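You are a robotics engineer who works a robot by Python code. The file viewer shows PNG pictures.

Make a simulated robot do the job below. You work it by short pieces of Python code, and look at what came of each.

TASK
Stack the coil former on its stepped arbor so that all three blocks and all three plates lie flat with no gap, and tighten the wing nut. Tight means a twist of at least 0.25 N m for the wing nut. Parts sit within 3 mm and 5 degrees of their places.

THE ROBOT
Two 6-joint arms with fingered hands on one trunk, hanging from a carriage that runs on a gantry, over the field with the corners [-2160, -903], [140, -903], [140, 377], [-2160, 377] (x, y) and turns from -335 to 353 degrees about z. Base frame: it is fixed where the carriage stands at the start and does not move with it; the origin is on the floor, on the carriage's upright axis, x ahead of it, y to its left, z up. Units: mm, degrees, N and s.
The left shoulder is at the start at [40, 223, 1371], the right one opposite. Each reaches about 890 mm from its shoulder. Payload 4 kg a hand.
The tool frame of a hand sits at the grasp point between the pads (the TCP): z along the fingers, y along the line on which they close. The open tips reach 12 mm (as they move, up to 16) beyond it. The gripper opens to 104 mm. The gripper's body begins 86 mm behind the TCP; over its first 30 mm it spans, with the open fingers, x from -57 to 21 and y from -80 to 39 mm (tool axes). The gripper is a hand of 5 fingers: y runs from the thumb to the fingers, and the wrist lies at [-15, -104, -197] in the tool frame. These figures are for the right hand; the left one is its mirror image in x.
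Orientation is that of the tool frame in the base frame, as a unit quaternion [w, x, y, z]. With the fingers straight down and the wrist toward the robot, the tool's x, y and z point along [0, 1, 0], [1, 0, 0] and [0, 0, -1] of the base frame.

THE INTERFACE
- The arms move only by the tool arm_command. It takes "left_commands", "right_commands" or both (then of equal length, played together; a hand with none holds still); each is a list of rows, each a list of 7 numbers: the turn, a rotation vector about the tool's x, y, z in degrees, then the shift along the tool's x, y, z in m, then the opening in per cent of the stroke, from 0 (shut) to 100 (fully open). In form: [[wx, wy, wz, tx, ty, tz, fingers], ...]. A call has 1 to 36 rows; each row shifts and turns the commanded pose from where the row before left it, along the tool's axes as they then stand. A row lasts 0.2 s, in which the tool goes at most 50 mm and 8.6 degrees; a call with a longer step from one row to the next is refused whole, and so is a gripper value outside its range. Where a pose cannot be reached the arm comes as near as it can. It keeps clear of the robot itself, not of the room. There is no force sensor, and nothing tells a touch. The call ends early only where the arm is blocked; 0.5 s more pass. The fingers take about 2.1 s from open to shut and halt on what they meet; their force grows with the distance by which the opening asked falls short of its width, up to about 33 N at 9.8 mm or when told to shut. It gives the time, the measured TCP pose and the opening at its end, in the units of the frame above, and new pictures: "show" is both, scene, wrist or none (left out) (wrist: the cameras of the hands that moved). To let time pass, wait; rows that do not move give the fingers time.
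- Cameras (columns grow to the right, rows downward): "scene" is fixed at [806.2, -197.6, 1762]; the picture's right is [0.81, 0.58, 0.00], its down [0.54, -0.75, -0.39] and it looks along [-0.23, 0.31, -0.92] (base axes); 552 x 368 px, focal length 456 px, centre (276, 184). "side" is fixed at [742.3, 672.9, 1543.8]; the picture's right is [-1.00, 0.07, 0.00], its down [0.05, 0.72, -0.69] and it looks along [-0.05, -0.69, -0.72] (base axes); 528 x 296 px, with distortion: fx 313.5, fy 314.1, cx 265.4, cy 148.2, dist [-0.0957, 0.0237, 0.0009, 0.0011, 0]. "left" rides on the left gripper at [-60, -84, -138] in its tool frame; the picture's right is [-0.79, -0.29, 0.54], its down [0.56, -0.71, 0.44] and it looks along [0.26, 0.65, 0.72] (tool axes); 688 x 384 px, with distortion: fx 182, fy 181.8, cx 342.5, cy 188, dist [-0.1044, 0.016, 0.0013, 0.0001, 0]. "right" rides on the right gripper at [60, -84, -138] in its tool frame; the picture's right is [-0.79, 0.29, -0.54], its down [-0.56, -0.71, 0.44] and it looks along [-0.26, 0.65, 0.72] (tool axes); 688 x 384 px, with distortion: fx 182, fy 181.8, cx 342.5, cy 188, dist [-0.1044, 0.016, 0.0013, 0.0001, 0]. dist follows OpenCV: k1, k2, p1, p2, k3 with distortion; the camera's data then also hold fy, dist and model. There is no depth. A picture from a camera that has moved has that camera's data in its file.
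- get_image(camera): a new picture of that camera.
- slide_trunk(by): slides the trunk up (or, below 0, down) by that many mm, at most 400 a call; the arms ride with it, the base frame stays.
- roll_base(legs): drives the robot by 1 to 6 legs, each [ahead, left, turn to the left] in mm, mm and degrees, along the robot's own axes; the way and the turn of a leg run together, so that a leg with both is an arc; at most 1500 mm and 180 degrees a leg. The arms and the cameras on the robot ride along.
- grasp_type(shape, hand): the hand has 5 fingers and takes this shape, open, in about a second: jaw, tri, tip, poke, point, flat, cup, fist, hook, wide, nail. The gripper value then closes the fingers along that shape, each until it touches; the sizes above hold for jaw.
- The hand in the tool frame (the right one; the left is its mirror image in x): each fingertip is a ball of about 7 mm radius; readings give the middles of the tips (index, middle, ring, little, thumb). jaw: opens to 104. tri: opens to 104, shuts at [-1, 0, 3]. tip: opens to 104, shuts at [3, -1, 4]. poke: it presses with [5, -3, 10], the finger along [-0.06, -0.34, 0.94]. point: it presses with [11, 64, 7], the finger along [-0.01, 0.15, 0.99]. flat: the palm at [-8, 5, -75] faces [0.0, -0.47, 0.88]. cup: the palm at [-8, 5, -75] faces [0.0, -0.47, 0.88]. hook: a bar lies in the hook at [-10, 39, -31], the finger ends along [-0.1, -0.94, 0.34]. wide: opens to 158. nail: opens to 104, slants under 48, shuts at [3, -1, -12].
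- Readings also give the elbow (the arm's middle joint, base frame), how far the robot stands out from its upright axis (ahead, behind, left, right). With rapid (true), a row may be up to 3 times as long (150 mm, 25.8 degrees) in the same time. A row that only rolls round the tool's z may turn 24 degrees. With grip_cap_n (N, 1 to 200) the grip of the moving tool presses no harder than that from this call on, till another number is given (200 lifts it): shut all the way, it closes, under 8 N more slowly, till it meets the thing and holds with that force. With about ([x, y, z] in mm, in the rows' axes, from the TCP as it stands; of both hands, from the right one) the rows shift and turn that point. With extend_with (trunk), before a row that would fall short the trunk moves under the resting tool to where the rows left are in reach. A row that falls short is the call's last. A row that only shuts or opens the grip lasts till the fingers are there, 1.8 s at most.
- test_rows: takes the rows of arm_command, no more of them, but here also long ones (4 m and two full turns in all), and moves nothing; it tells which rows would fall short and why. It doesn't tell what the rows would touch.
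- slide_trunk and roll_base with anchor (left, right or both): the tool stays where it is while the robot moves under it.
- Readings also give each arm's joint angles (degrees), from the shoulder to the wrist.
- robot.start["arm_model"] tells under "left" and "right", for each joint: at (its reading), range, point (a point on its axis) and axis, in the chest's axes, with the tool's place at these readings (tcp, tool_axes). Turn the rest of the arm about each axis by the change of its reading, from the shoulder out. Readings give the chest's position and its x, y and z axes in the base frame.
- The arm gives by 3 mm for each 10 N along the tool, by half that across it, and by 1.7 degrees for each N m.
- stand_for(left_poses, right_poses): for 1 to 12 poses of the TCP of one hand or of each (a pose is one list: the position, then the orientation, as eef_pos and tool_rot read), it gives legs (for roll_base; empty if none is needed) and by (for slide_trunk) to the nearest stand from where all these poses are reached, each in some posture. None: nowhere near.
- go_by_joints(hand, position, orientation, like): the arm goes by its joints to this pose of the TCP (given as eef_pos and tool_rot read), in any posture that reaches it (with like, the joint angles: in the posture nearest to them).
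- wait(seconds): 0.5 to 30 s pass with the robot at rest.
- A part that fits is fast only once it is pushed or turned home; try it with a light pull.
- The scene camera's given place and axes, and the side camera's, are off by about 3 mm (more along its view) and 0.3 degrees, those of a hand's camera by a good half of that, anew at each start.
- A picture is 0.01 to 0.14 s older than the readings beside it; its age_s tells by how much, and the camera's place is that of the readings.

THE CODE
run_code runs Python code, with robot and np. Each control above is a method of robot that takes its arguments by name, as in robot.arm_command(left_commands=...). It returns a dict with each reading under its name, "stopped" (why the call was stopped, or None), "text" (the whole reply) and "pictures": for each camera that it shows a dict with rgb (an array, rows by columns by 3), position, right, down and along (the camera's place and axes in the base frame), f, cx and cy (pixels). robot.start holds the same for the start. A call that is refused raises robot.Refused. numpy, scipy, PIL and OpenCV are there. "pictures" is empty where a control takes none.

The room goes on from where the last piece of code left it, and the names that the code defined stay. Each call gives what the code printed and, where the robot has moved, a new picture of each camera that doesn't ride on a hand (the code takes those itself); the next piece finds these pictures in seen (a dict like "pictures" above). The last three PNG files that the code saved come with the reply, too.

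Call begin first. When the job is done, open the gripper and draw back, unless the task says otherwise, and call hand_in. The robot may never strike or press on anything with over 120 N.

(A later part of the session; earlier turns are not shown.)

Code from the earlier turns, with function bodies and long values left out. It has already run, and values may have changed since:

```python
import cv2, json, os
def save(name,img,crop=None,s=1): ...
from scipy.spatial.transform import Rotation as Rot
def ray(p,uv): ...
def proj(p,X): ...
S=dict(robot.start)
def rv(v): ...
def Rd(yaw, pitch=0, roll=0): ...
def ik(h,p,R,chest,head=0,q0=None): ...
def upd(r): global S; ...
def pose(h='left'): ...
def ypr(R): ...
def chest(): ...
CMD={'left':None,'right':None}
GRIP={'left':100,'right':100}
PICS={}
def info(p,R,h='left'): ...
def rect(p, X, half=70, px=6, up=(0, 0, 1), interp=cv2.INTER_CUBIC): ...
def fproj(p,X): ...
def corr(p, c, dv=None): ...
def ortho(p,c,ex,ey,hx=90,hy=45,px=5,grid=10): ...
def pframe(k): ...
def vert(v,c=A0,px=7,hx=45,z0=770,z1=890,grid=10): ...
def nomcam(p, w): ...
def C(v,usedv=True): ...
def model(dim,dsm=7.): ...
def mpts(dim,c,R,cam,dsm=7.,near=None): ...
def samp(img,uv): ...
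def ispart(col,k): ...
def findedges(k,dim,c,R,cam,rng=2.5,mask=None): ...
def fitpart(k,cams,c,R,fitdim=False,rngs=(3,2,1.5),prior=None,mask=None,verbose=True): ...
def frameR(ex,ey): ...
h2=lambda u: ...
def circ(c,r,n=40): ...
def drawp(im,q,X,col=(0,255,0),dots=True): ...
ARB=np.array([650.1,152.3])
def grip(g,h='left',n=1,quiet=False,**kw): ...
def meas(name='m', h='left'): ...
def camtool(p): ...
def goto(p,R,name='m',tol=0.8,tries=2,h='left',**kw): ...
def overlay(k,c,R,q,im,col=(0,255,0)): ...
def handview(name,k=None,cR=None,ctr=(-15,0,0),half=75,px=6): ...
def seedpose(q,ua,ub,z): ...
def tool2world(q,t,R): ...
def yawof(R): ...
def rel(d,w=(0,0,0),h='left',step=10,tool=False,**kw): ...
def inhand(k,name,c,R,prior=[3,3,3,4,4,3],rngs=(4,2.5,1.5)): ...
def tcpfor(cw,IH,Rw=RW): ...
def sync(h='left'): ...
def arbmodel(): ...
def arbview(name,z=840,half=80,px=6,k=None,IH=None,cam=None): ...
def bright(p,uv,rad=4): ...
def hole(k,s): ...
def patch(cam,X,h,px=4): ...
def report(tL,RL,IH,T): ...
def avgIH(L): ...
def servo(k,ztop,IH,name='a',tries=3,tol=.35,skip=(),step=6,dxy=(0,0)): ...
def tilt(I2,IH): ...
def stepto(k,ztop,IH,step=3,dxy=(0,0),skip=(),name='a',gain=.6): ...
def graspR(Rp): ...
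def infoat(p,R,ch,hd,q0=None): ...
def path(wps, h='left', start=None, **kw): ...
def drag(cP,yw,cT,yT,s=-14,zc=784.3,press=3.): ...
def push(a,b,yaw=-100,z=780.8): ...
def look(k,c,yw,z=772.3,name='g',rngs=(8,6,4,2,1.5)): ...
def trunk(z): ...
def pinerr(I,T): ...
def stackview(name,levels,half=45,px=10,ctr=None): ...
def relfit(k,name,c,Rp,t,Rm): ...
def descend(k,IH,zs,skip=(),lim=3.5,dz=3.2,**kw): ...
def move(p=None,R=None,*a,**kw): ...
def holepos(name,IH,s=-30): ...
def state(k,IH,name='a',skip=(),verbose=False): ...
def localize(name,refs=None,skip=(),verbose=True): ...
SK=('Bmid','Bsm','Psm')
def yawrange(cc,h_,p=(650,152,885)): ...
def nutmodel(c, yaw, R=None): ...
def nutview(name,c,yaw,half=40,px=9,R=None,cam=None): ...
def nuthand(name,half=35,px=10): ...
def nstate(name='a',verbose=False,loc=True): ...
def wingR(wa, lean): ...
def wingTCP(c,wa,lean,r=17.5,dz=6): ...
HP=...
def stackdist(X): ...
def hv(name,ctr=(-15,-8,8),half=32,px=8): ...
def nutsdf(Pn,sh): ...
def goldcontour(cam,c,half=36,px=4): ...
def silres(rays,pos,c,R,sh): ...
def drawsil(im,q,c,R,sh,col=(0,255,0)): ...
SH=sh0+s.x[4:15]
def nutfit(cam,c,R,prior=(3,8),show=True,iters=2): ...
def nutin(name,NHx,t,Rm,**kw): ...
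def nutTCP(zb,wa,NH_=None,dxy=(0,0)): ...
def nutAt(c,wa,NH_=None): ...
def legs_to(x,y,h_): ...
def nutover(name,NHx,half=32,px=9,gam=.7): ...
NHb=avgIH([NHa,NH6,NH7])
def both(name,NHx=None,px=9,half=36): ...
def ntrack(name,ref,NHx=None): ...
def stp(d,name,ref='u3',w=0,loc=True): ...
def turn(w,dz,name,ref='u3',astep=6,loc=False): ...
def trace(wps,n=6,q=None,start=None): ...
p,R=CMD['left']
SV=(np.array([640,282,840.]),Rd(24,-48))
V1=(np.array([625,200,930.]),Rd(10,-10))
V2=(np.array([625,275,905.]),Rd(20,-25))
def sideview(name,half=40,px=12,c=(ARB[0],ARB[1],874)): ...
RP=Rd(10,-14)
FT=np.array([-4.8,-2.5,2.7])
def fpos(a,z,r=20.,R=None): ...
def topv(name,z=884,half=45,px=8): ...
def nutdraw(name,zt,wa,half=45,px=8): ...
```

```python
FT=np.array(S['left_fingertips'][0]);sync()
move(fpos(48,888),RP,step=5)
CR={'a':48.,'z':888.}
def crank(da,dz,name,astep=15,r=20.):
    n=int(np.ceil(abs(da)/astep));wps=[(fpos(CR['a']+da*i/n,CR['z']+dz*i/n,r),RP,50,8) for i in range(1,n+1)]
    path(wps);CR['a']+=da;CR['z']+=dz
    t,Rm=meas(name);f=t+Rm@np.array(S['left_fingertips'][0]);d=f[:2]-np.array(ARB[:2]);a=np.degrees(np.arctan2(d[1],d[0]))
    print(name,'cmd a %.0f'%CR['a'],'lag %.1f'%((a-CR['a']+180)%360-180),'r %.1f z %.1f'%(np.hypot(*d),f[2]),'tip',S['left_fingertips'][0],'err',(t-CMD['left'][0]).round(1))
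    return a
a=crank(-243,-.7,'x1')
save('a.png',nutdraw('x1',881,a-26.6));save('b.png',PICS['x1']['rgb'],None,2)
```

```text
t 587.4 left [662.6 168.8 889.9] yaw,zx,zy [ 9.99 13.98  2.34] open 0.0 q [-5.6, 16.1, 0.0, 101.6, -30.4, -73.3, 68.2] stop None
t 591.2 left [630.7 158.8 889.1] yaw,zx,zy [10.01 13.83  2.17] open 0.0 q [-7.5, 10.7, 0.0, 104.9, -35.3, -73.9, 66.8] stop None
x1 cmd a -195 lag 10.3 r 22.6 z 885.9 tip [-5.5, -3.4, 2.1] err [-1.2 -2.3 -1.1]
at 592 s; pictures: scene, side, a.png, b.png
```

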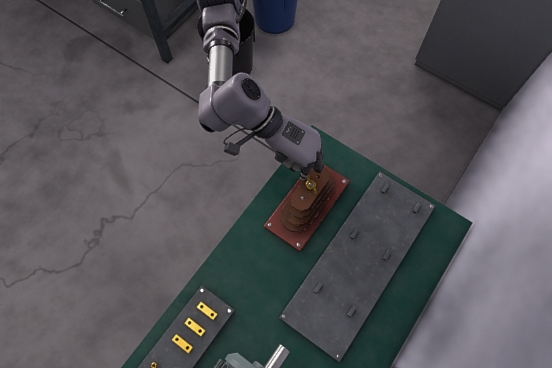

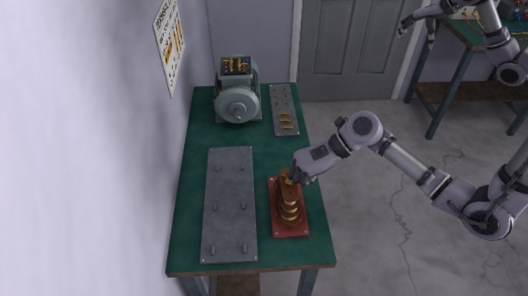

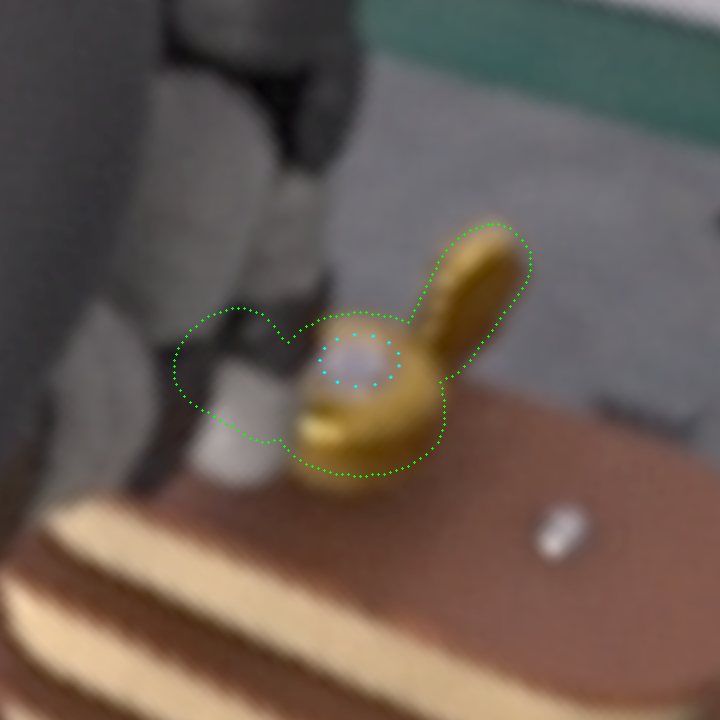

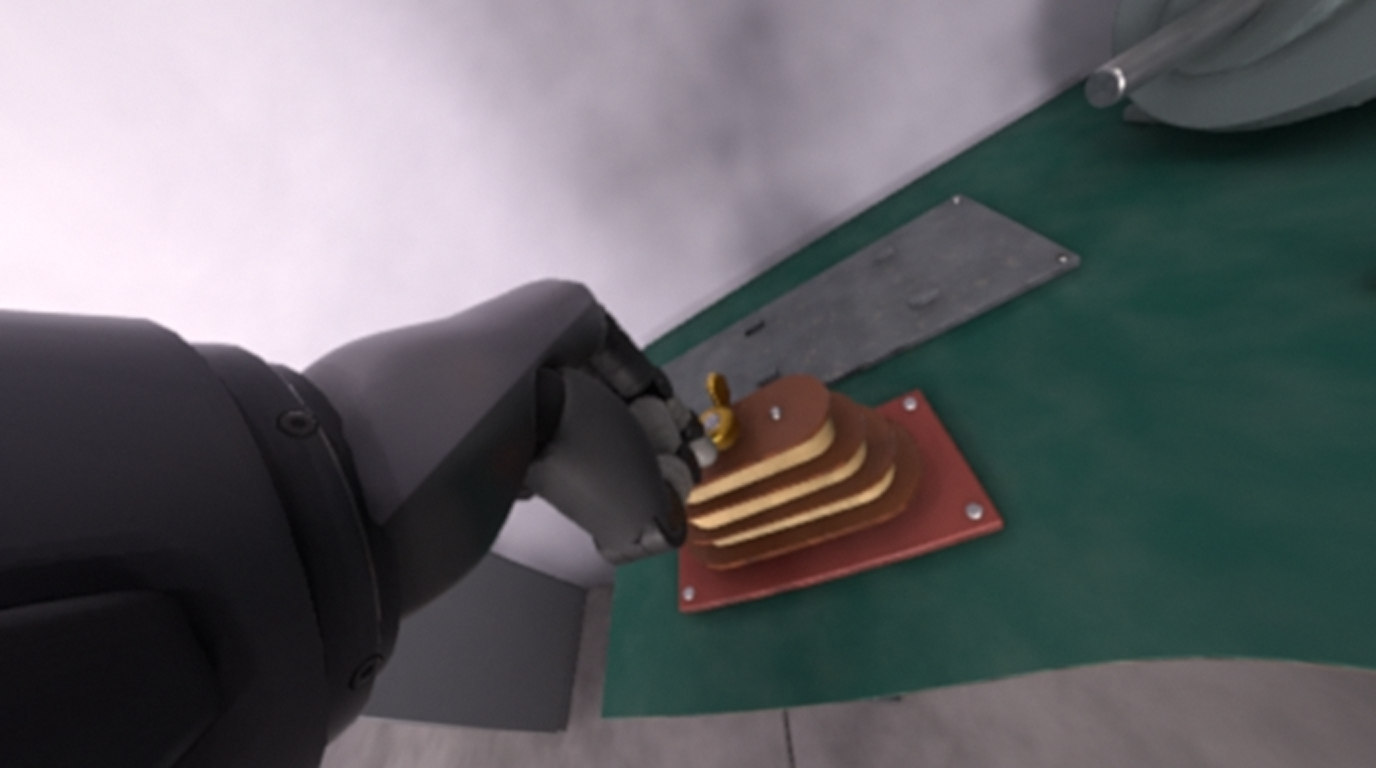

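```python
a=crank(-165,-.7,'x2');i1=nutdraw('x2',880.3,a-26.6,px=7)
a=crank(-180,-.7,'x3');i2=nutdraw('x3',879.6,a-26.6,px=7)
save('a.png',np.hstack([i1,i2]))
```

```text
t 594.4 left [669.  155.9 888.2] yaw,zx,zy [ 9.99 13.98  2.34] open 0.0 q [-2.8, 14.6, 0.0, 98.8, -31.6, -72.6, 67.4] stop None
x2 cmd a -360 lag -4.6 r 25.4 z 884.6 tip [-5.6, 3.0, 4.4] err [ 0.7 -2.1 -1. ]
t 597.8 left [629.9 153.5 887.7] yaw,zx,zy [10.02 14.08  2.1 ] open 0.0 q [-6.7, 9.8, 0.0, 104.0, -36.1, -73.6, 66.6] stop None
x3 cmd a -540 lag 10.2 r 20.1 z 885.8 tip [-4.9, -1.1, 2.2] err [ 0.1 -3.6 -0.3]
at 598 s; pictures: scene, side, a.png
```

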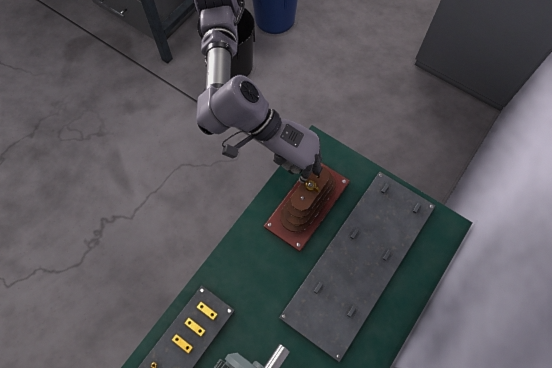

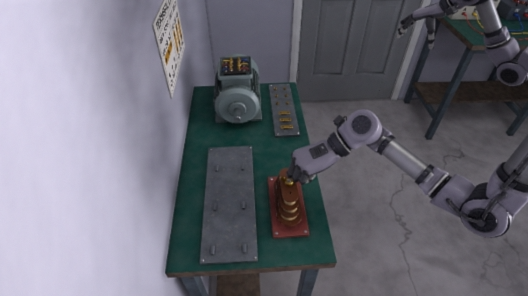

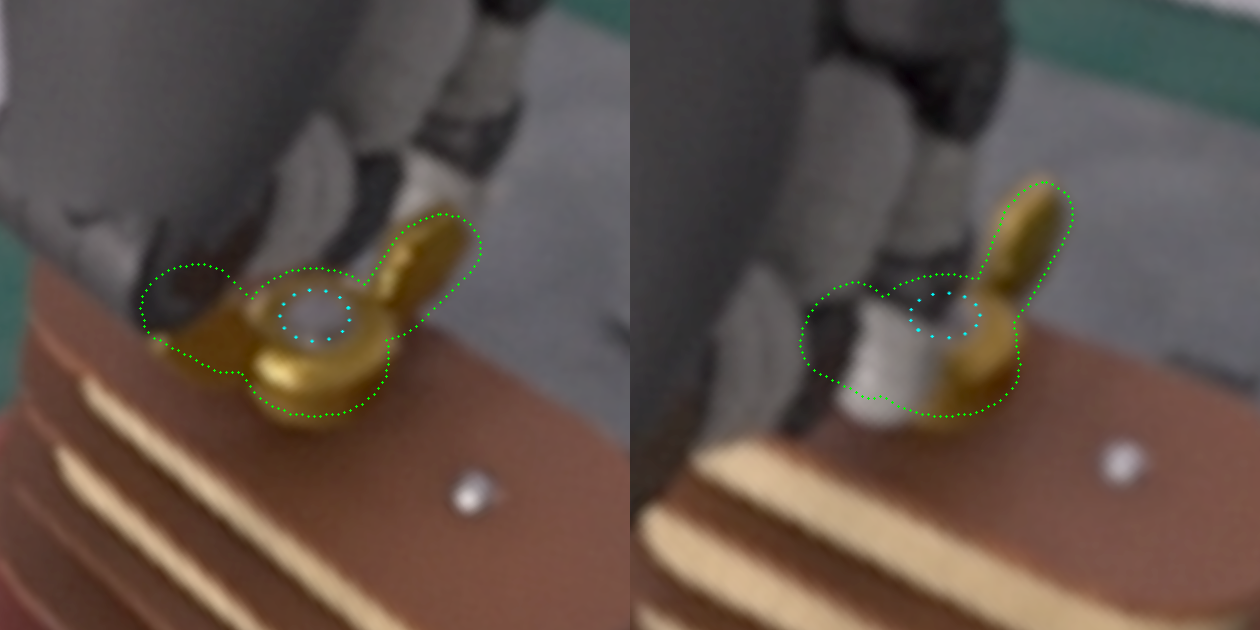

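```python
def toside(name):
    path([(fpos(CR['a']+15,CR['z']),RP,4,8),(fpos(CR['a']+30,CR['z']+2),RP,4,8),(fpos(CR['a']+30,925),RP,10,8),(V2[0],V2[1],18,6),(SV[0],SV[1],12,5)])
    return meas(name)
t,Rm=toside('w2')
save('a.png',np.hstack([sideview(n,half=35,px=10)[0] for n in ('w1','w2')]))
```

```text
t 603.0 left [637.9 278.7 837.6] yaw,zx,zy [24.37 42.56 17.91] open 0.0 q [-16.2, 13.3, 0.0, 77.4, -80.2, -71.1, 118.4] stop None
at 604 s; pictures: scene, side, a.png
```

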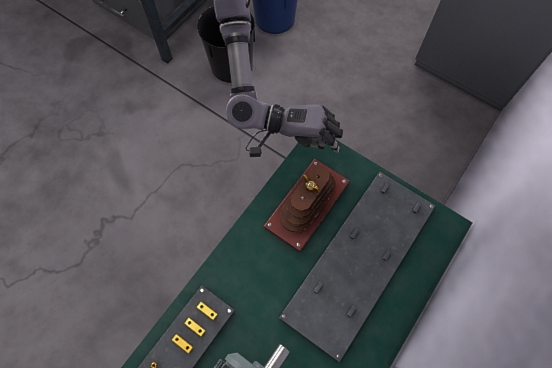

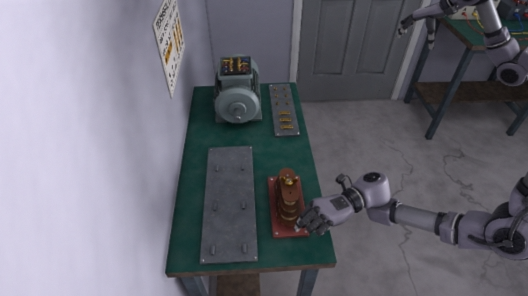

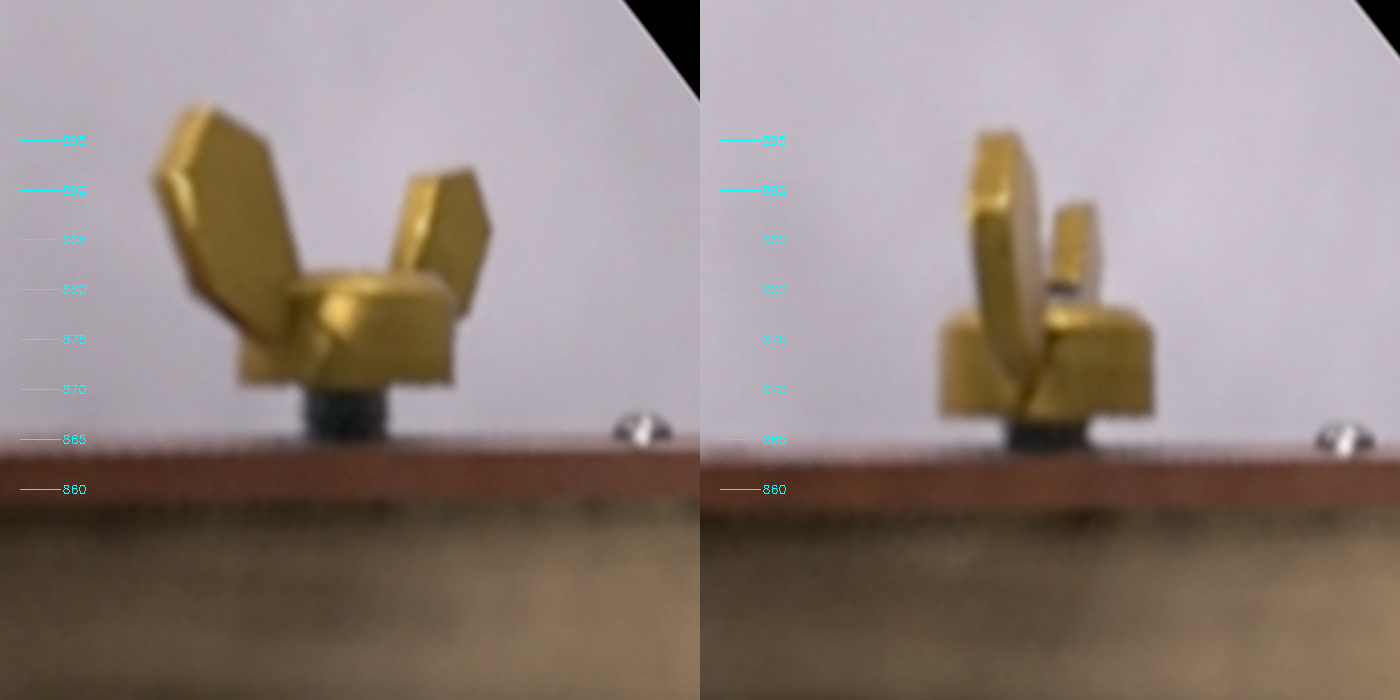

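```python
def fromside(a,z,r=19.):
    path([(V2[0],V2[1],14,5),(fpos(a,925,r),RP,18,6),(fpos(a,900,r),RP,10,6),(fpos(a,z,r),RP,5,6)]);CR['a']=a;CR['z']=z
fromside(-480.,885.)
a=crank(-240,-.7,'x4',r=19);i1=nutdraw('x4',877.3,a-26.6,px=6)
a=crank(-270,-1.1,'x5',r=19);i2=nutdraw('x5',876.2,a-26.6,px=6)
a=crank(-270,-1.1,'x6',r=19);i3=nutdraw('x6',875.1,a-26.6,px=6)
save('a.png',np.hstack([i1,i2,i3]))
```

```text
t 607.7 left [639.2 139.5 886.3] yaw,zx,zy [10.34 13.82  2.2 ] open 0.0 q [-3.5, 8.7, 0.0, 100.6, -36.9, -73.1, 66.2] stop None
t 611.4 left [669.1 159.5 884.7] yaw,zx,zy [10.06 13.65  2.32] open 0.0 q [-3.1, 14.8, 0.0, 98.6, -31.4, -72.5, 67.8] stop None
x4 cmd a -720 lag 1.1 r 10.8 z 883.6 tip [-4.8, -9.1, -0.5] err [ 0.1  1.6 -1.5]
t 615.9 left [647.6 173.2 884.5] yaw,zx,zy [10.17 13.83  2.18] open 0.0 q [-7.8, 15.1, 0.0, 103.3, -31.7, -73.1, 69.1] stop None
x5 cmd a -990 lag 32.4 r 17.4 z 884.2 tip [-5.2, -8.2, -1.1] err [-1.9 -2.7 -0.6]
t 620.4 left [638.  152.4 887.8] yaw,zx,zy [10.3  14.97  2.13] open 0.0 q [-6.3, 10.2, 0.0, 102.9, -36.4, -72.7, 67.6] stop None
x6 cmd a -1260 lag 12.4 r 19.6 z 884.3 tip [-4.9, -6.2, 0.7] err [ 4.9 -3.3  1.9]
at 621 s; pictures: scene, side, a.png
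```

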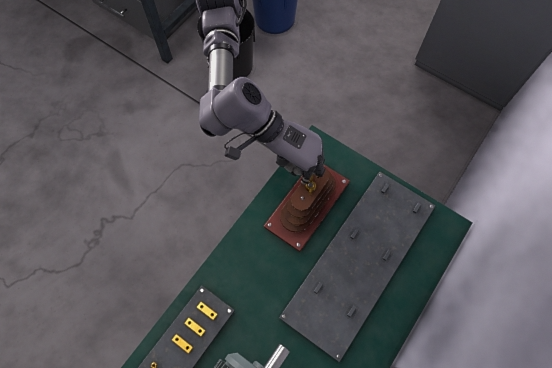

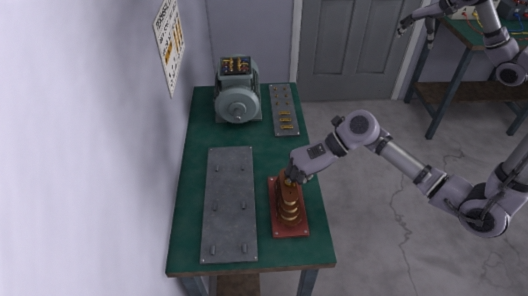

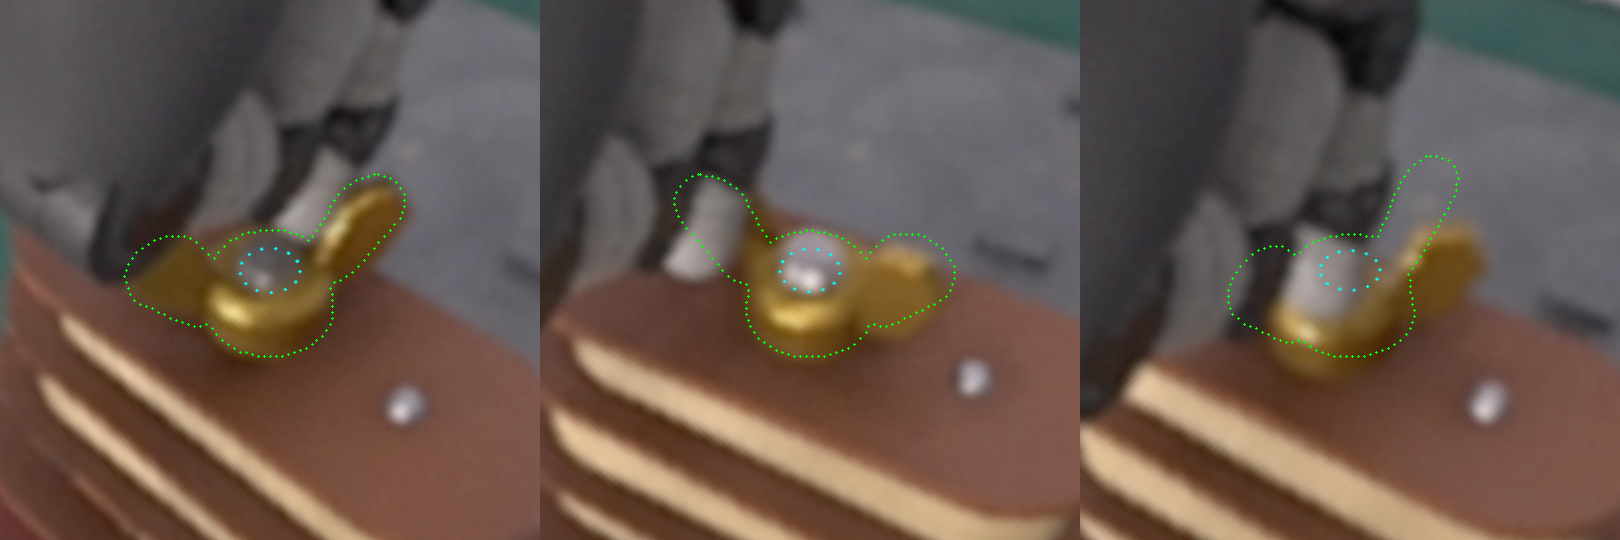

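```python
print(S['text'][:600])
t,Rm=meas('x7');print(t-CMD['left'][0],ypr(Rm),ypr(RP),pose()[0]-CMD['left'][0],S['left_fingertips'])
tl,Rl=localize('x7',skip=SK)
def nutdraw2(name,zt,wa,half=45,px=8):
    im=nutdraw(name,zt,wa,half,px);_,q=topv(name,zt,half,px);drawp(im,q,circ((ARB[0],122.4,866.5),2.5,10),(255,0,0));return im
save('a.png',np.hstack([nutdraw2(n,875.1,-50,px=7) for n in ('x6','x7')]));save('b.png',PICS['x7']['rgb'],None,2)
```

```text
time: 620.9
left_eef_pos: [636.1, 153.3, 887.0]
left_tool_rot: [0.084, 0.636, 0.761, 0.095]
left_opening: 0.0
left_shape: poke
left_fingertips: [[-4.9, -6.2, 0.7], [9.5, -4.4, -47.1], [25.8, -6.6, -55.4], [42.2, -10.1, -61.5], [-5.1, -3.0, -40.9]]
left_joint angles: [-6.5, 10.1, 0.0, 103.2, -36.2, -73.0, 67.4]
left_elbow: [259.0, 352.9, 1002.1]
right_eef_pos: [169.3, -289.1, 1050.6]
right_tool_rot: [0.001, 0.94, 0.341, 0.001]
right_opening: 103.5
right_shape: jaw
right_fingertips: [[10.8, 58.5, 3.1], [-9.2, 59.0, 4.2], [-30.7, 58.8, -0.4], [-55.0, 54.2, -18.6], [0.7, -58.8, 1.7]]
right_joint a
[-0.08 -1.82 -1.01] [10.18 13.94  2.14] [10.   13.78  2.41] [ 0.05 -1.83 -1.42] [[-5.5, -3.9, 1.8], [9.5, -4.4, -47.1], [25.8, -6.6, -55.4], [42.2, -10.1, -61.5], [-5.1, -3.0, -40.9]]
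loc [-0.01 -0.03  0.01 -0.27 -0.21 -0.09] ['scr1', 'scr3', 'g2', 'pegB', 'scr4', 'pin'] rms 0.30
at 621 s; pictures: scene, side, a.png, b.png
```

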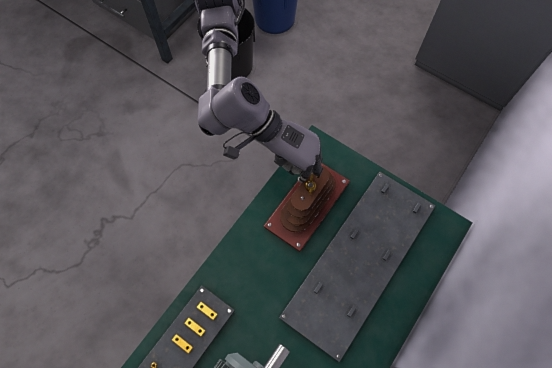

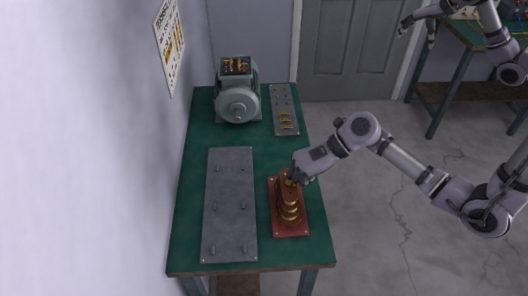

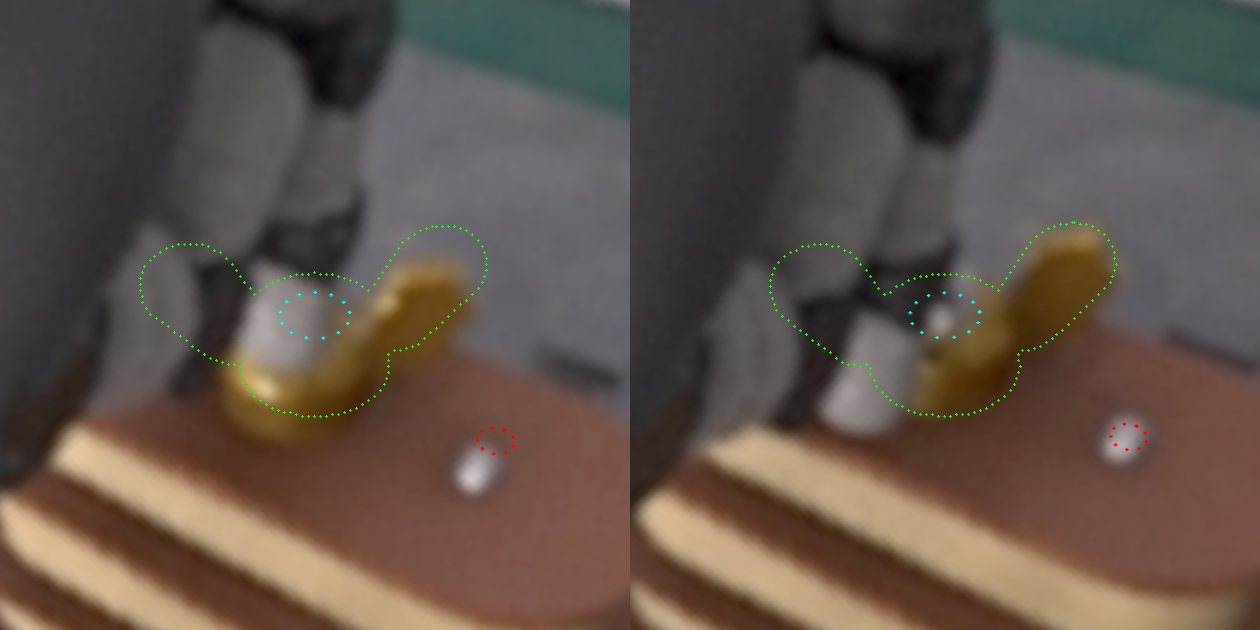

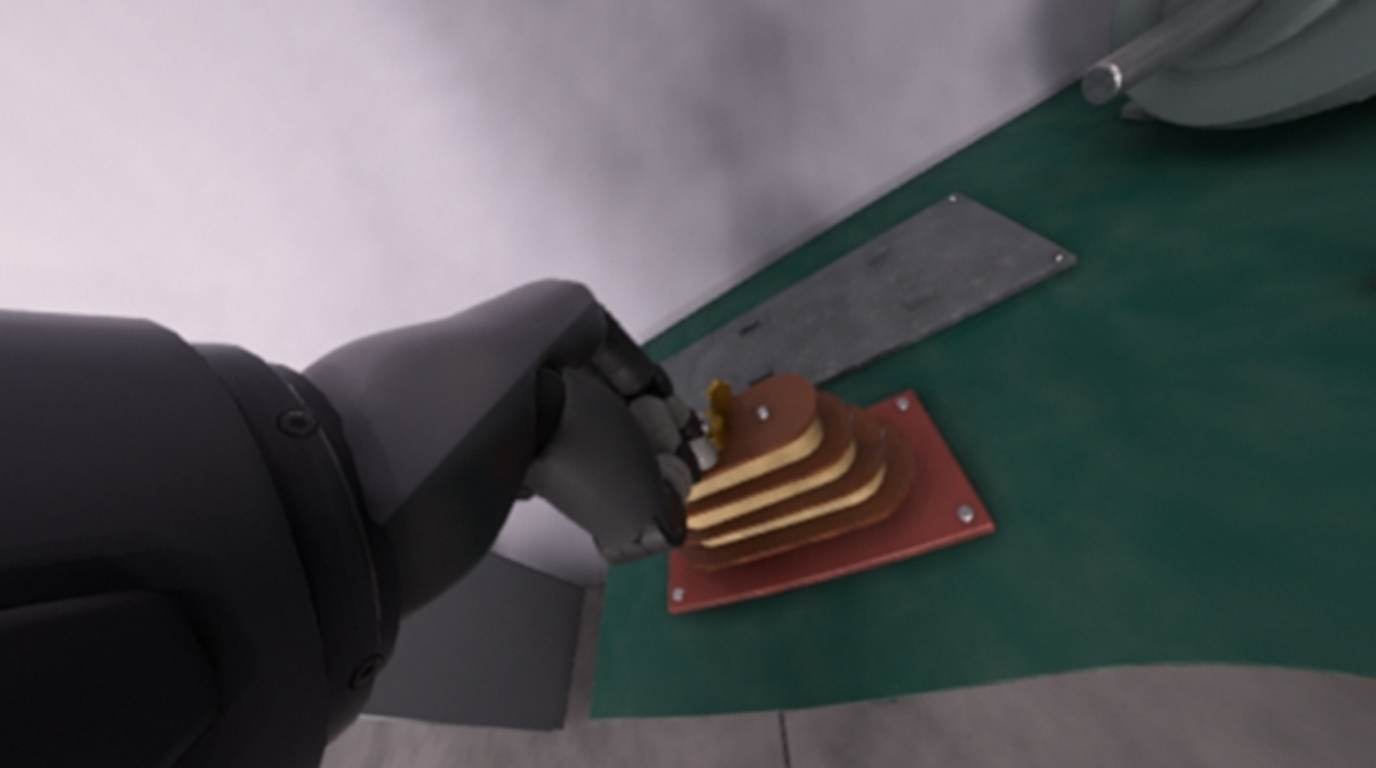

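```python
path([(fpos(CR['a'],CR['z']+3,21),RP,4,8),(fpos(CR['a'],925,21),RP,8,8),(V2[0],V2[1],18,6),(SV[0],SV[1],12,5)])
t,Rm=meas('w3')
save('a.png',np.hstack([sideview(n,half=35,px=10)[0] for n in ('w2','w3')]));print(S['left_fingertips'])
```

```text
t 625.7 left [638.7 279.8 838.5] yaw,zx,zy [24.62 42.47 17.88] open 0.0 q [-16.4, 13.5, 0.0, 77.6, -79.9, -71.0, 118.7] stop None
[[-4.8, -0.9, 3.5], [9.5, -4.4, -47.1], [25.8, -6.6, -55.4], [42.2, -10.1, -61.5], [-5.1, -3.0, -40.9]]
at 626 s; pictures: scene, side, a.png
```

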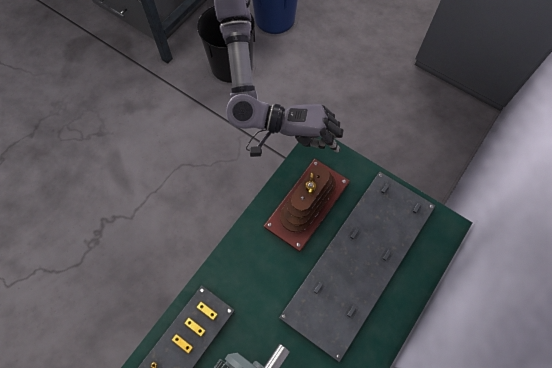

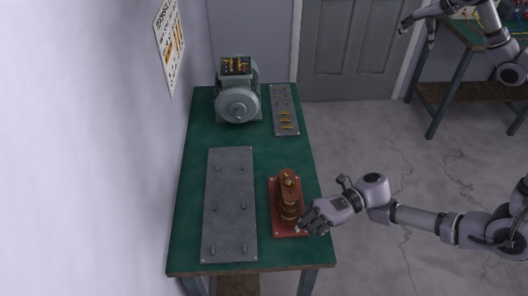

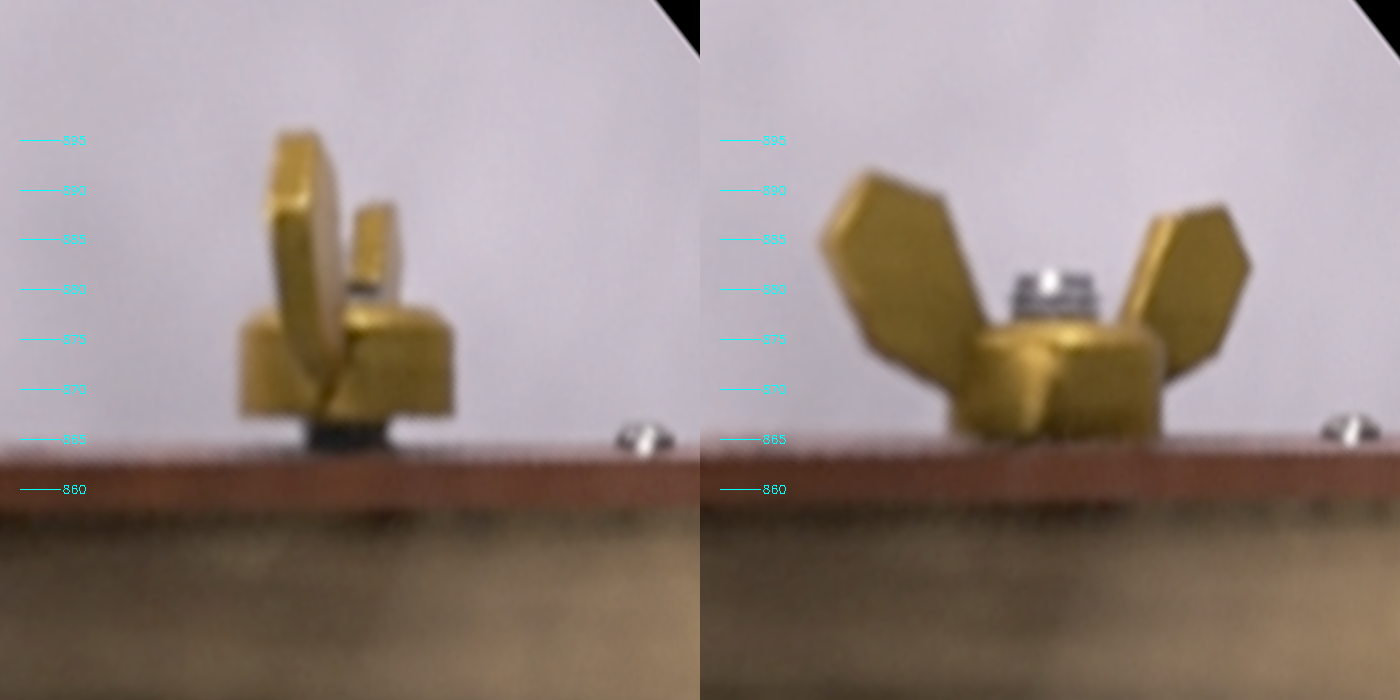

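```python
path([(V2[0],V2[1],14,5),(np.array([630,215,925.]),Rd(25,-5),15,6)])
upd(robot.grasp_type(shape='tip',hand='left'));sync();GRIP['left']=100
grip(20,grip_cap_n=10);print(S['left_fingertips'])
TH=np.array(S['left_fingertips'][4]);IX=np.array(S['left_fingertips'][0])
def thumbpose(ww,z=881.,mis=0,r=18.,off=9.,TH_=None):
    # thumb ball on the counter-clockwise face of the wing that points to ww
    R=rv([0,0,ww-25+mis])@NHb[1].T;X=np.array([ARB[0],ARB[1],z])+rv([0,0,ww])@np.array([r,off,0])
    return X-R@(TH if TH_ is None else TH_),R
ch,hd=chest();q=S['left_joint angles']
for ww,mis in ((150,-10),(130,0),(90,0),(50,0),(10,0),(-25,0),(-45,20)):
    p,R=thumbpose(ww,mis=mis);ix=p+R@IX;q=list(ik('left',p,R,ch,hd,q)[0]);print(ww,infoat(p,R,ch,hd,q),'index r %.1f z %.1f'%(np.hypot(*(ix[:2]-ARB[:2])),ix[2]),'sd %.0f'%stackdist(p+HP@R.T).min())
```

```text
t 628.6 left [631.2 212.  924.3] yaw,zx,zy [25.11  4.32  1.87] open 0.0 q [-6.2, 21.5, 0.0, 112.7, -19.6, -97.0, 75.5] stop None
20 open 20.0 [[-6.2, 16.3, 4.3], [10.4, -4.0, -47.8], [25.8, -6.5, -55.9], [41.4, -10.3, -62.3], [-0.2, -19.0, 2.8]] [631.1, 212.2, 924.1] None
[[-6.2, 16.3, 4.3], [10.4, -4.0, -47.8], [25.8, -6.5, -55.9], [41.4, -10.3, -62.3], [-0.2, -19.0, 2.8]]
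150 q [ -0.  15.   0. 101. -22. -95. 106.] e 0 m 20 elbow [ 302.  344. 1008.] wrist [ 529.  138. 1074.] index r 26.0 z 879.1 sd 10
130 q [ -4.  19.   0. 105. -17. -89. 100.] e 0 m 26 elbow [ 305.  375. 1014.] wrist [ 530.  162. 1074.] index r 29.5 z 879.1 sd 9
90 q [-14.  37.   0. 108.   9. -64.  75.] e 0 m 36 elbow [ 350.  472. 1066.] wrist [ 565.  237. 1074.] index r 29.5 z 879.1 sd 9
50 q [-12.  50.   0. 101.  49. -49.  27.] e 0 m 43 elbow [ 408.  491. 1117.] wrist [ 639.  272. 1074.] index r 29.5 z 879.1 sd 9
10 q [  8.  46.   0.  83.  76. -73. -30.] e 0 m 42 elbow [ 447.  420. 1108.] wrist [ 719.  251. 1074.] index r 29.5 z 879.1 sd 9
-25 q [  27.   36.    0.   64.   68. -100.  -66.] e 0 m 15 elbow [ 470.  322. 1106.] wrist [ 763.  194. 1074.] index r 29.5 z 879.1 sd 9
-45 q [  28.   35.    0.   64.   67. -100.  -66.] e 0 m 15 elbow [ 469.  316. 1106.] wrist [ 762.  187. 1074.] index r 36.4 z 879.1 sd 7
at 632 s; pictures: scene, side
```

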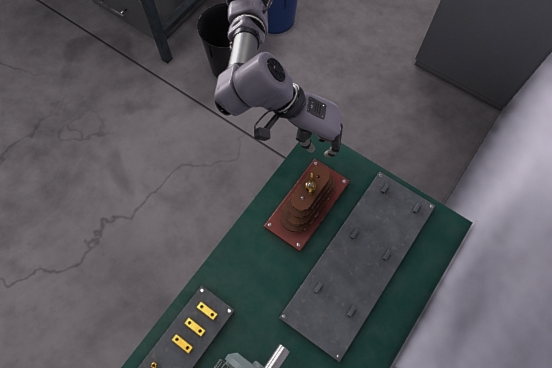

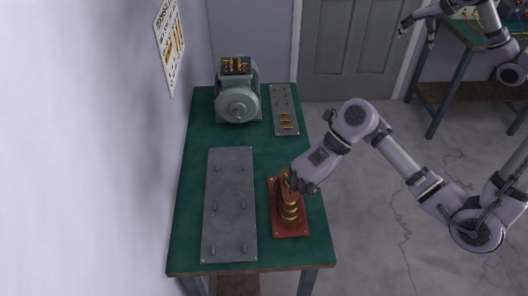

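```python
p,R=thumbpose(152,905,mis=-10);path([(p+[0,0,15],R,12,5),(p,R,6,5)]);t,Rm=meas('y0')
def wingfit(name,zt,w0,span=40):
    # best wing direction from the gold pixels, nut on the stud axis
    cam=C(name);c=np.array([ARB[0],ARB[1],zt]);im,q=rect(cam,c,36,3);f=im.astype(np.float32);g=np.clip((f[...,1]-f[...,2])/(f[...,0]+20),0,.4)
    n=im.shape[0];U,V=np.meshgrid(np.arange(n),np.arange(n));rays=ray(q,np.c_[U.ravel(),V.ravel()].astype(float));best=(-1,)
    for w in np.arange(w0-span,w0+span+1,2.):
        M=(silres(rays,q['position'],c,rv([0,0,w]),SH)<0).reshape(n,n).astype(np.float32)
        m=cv2.matchTemplate(g,M[9:-9,9:-9],cv2.TM_CCOEFF_NORMED);_,mx,_,l=cv2.minMaxLoc(m)
        if mx>best[0]: best=(round(mx,3),w,(l[0]-9)/3,(l[1]-9)/3)
    return best
b=wingfit('y0',875,130,20);print(b);save('a.png',nutdraw2('y0',875,b[1]))
```

```text
t 634.7 left [639.1 170.8 906.1] yaw,zx,zy [ 53.99  11.15 -11.98] open 21.1 q [0.9, 14.8, 0.0, 104.5, -22.1, -99.7, 105.5] stop None
(0.683, np.float64(116.0), -0.3333333333333333, -1.6666666666666667)
at 635 s; pictures: scene, side, a.png
```

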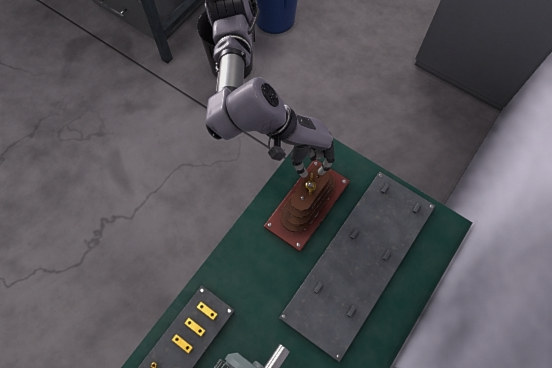

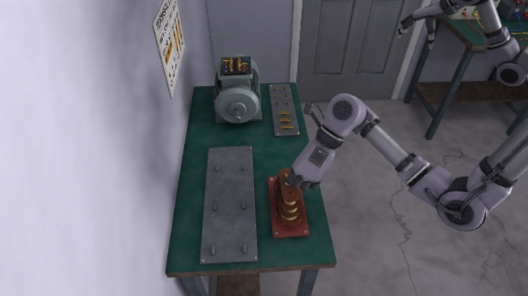

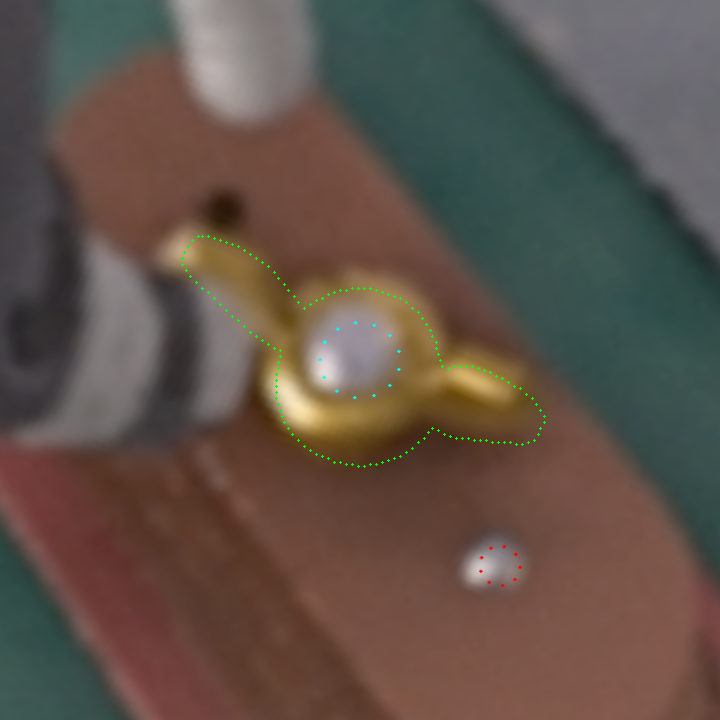

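```python
p,R=thumbpose(142,881.5);path([(p+[0,0,20],R,6,5),(p,R,4,5)])
TW={'w':142.,'z':881.5,'mis':0.}
def tpush(w1,name,dz=0,mis=None,astep=6,zt=874.6,fit=True):
    m1=TW['mis'] if mis is None else mis;n=max(1,int(np.ceil(abs(w1-TW['w'])/astep)))
    path([thumbpose(TW['w']+(w1-TW['w'])*i/n,TW['z']+dz*i/n,TW['mis']+(m1-TW['mis'])*i/n)+(50,8.5) for i in range(1,n+1)])
    TW['w']=w1;TW['z']+=dz;TW['mis']=m1;return tstate(name,zt,fit)
def tstate(name,zt=874.6,fit=True):
    t,Rm=meas(name);p,R=CMD['left'];th=np.array(S['left_fingertips'][4]);X=t+Rm@th-[ARB[0],ARB[1],0];r=np.hypot(X[0],X[1]);w=np.degrees(np.arctan2(X[1],X[0])-np.arcsin(9/r))
    b=wingfit(name,zt,w,16) if fit else (0,w)
    print(name,'cmd w %.0f thumb says %.1f r %.1f z %.1f'%(TW['w'],w,r,X[2]),'arm off (tool)',(R.T@(t-p)).round(1),(R.T@(pose()[0]-p)).round(1),'rot',np.degrees(Rot.from_matrix(R.T@Rm).as_rotvec()).round(2),'thumb',th,'open',S['left_opening'],'fit',np.round(b,2))
    return b[1]
w=tstate('y1');i1=nutdraw2('y1',874.8,120,px=7)
w=tpush(20,'y2',dz=-.4);save('a.png',np.hstack([i1,nutdraw2('y2',874.6,w,px=7)]))
```

```text
t 636.8 left [638.9 173.1 883.3] yaw,zx,zy [ 53.99  11.15 -11.98] open 21.1 q [-0.2, 14.3, 0.0, 101.4, -22.5, -95.9, 107.2] stop None
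y1 cmd w 142 thumb says 142.6 r 21.7 z 881.9 arm off (tool) [ 1.5 -0.2 -1. ] [ 1.7 -0.7 -1. ] rot [-0.21 -0.09  0.22] thumb [ -0.2 -19.    2.8] open 21.1 fit [  0.68 126.59  -0.67  -1.67]
t 642.0 left [671.7 150.5 883.4] yaw,zx,zy [-68.07 -15.81  -2.97] open 21.0 q [1.8, 48.4, 0.0, 89.4, 73.6, -63.8, -18.4] stop None
y2 cmd w 20 thumb says 22.9 r 20.2 z 881.8 arm off (tool) [-0.5 -1.  -0.6] [-0.3 -1.1 -0.7] rot [-0.12  0.19  0.2 ] thumb [ -0.2 -19.    2.8] open 20.9 fit [ 0.7  20.86  0.33 -2.  ]
at 642 s; pictures: scene, side, a.png
```

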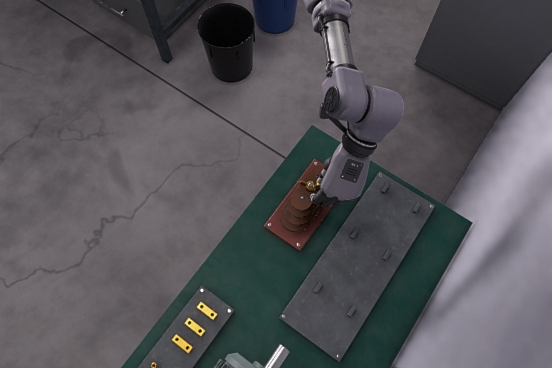

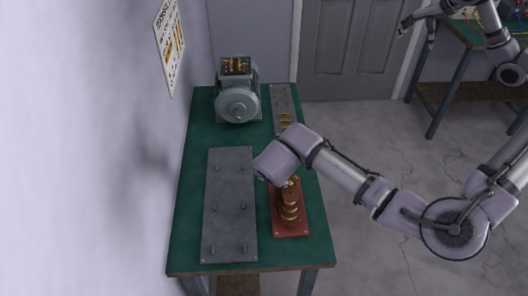

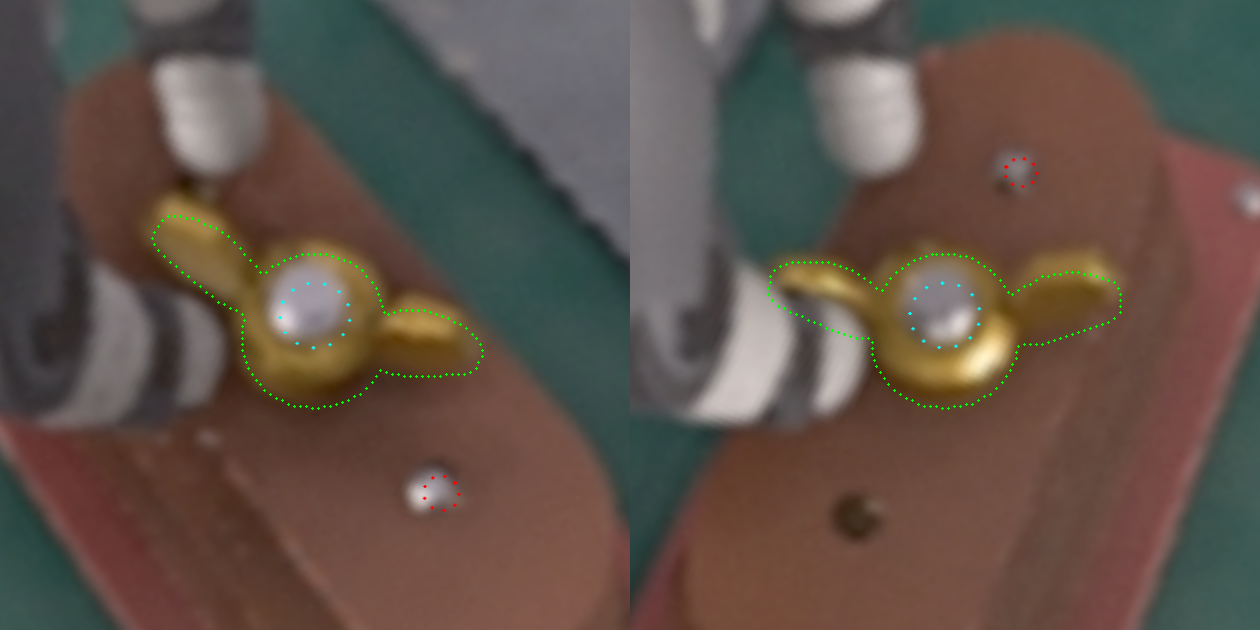

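```python
def lagnow():
    p,R=CMD['left'];th=np.array(S['left_fingertips'][4]);return (R.T@(pose()[0]-p))[1],th[1]-TH[1]
ims=[]
for k,(w1,m) in enumerate([(5,0),(-10,0),(-25,5),(-40,18)]):
    w=tpush(w1,'y%d'%(3+k),mis=m);ims.append(nutdraw2('y%d'%(3+k),874.4,w,px=4))
    l=lagnow()
    if l[0]+l[1]<-3.5: break
save('a.png',np.hstack(ims))
```

```text
t 643.5 left [669.7 147.3 882. ] yaw,zx,zy [-82.67 -16.08   0.97] open 20.9 q [10.2, 45.0, 0.0, 81.5, 76.5, -76.0, -35.7] stop None
y3 cmd w 5 thumb says 10.2 r 20.4 z 880.9 arm off (tool) [-0.6 -2.4 -0.1] [-0.2 -3.2  0.4] rot [-0.32  0.15 -0.1 ] thumb [  0.  -18.2   3.3] open 21.2 fit [ 0.72  4.21  1.   -1.  ]
t 645.0 left [666.3 139.4 884.2] yaw,zx,zy [-97.76 -15.3    5.29] open 21.0 q [18.8, 40.5, 0.0, 73.5, 74.2, -88.8, -51.1] stop None
y4 cmd w -10 thumb says -12.2 r 18.1 z 882.8 arm off (tool) [-1.8 -1.  -1.1] [-1.6 -0.8 -1.2] rot [-0.09  0.08 -0.03] thumb [ -0.8 -17.6   2.8] open 20.9 fit [  0.73 -12.18   0.67  -2.  ]
t 646.8 left [664.9 135.  884.7] yaw,zx,zy [-107.79  -14.07    8.  ] open 21.3 q [24.2, 37.4, 0.0, 68.0, 70.7, -96.4, -60.9] stop None
y5 cmd w -25 thumb says -29.9 r 18.3 z 882.8 arm off (tool) [-1.3 -0.3 -1.3] [-1.1 -0.6 -1.8] rot [ 0.01  0.13 -0.01] thumb [ -0.8 -17.6   2.8] open 21.3 fit [  0.75 -27.91   0.33  -2.33]
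t 648.3 left [663.9 132.1 883.7] yaw,zx,zy [-109.9   -13.87    8.48] open 19.4 q [25.8, 36.2, 0.0, 66.4, 69.2, -98.0, -63.0] stop None
y6 cmd w -40 thumb says -35.6 r 19.0 z 881.7 arm off (tool) [-1.4 -2.4 -0.9] [-1.3 -2.8 -0.5] rot [0.02 0.09 0.06] thumb [ -0.4 -18.5   3.6] open 19.9 fit [  0.76 -37.63   0.33  -1.67]
at 649 s; pictures: scene, side, a.png
```

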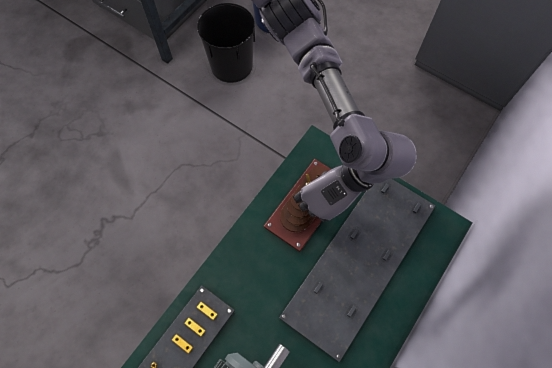

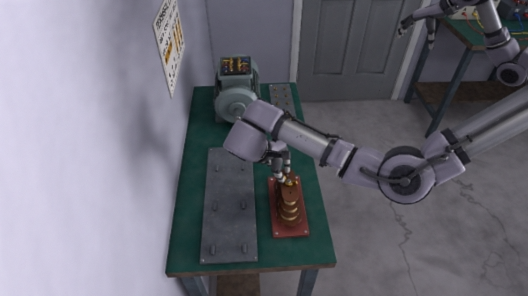

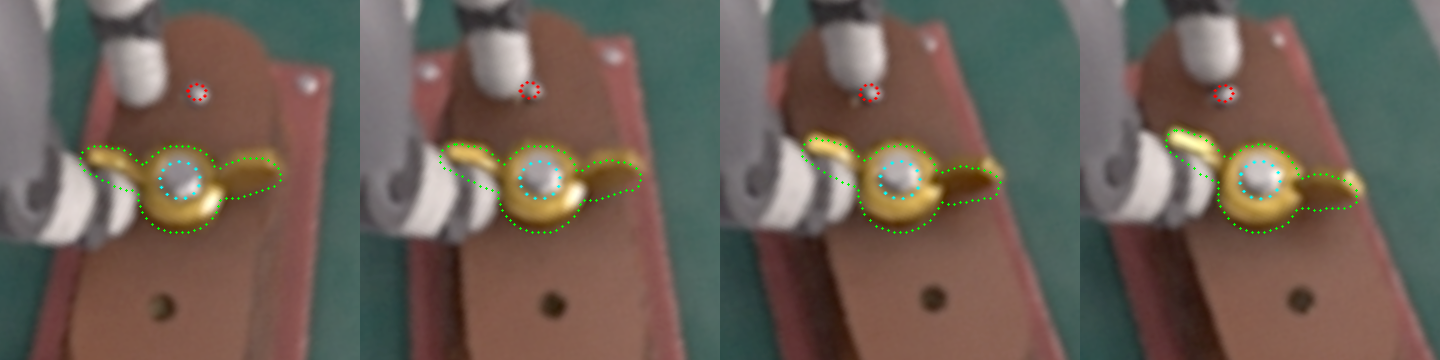

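```python
wps=[thumbpose(-22,881.3,5)+(5,8),thumbpose(-22,907,5)+(8,8)]+[thumbpose(w_,907,m)+(50,8.4) for w_,m in zip(np.linspace(-22,164,21)[1:],np.linspace(5,-22,21)[1:])]
q=S['left_joint angles'];ch,hd=chest()
Q=[]
for w_ in wps: q,e,m=ik('left',w_[0],w_[1],ch,hd,list(q));Q.append(np.r_[q,e,m])
Q=np.array(Q);print(np.abs(np.diff(Q[:,:7],axis=0)).max(0),Q[:,7].max(),Q[:,8].min(),Q[:,1].max())
if Q[:,1].max()<62:
    path(wps);t,Rm=meas('y7');b=wingfit('y7',874.4,142,20);print(b);save('a.png',nutdraw2('y7',874.4,b[1]))
```

```text
[ 4.89  4.7   0.    4.62  9.38  7.1  13.31] 0.0007220671935228996 14.917983022509802 55.121738988847454
t 654.5 left [638.4 166.1 910. ] yaw,zx,zy [ 54.19  11.06 -12.28] open 19.6 q [1.6, 14.4, 0.0, 104.7, -22.3, -100.3, 105.3] stop None
(0.538, np.float64(142.0), 0.6666666666666666, -2.0)
at 655 s; pictures: scene, side, a.png
```

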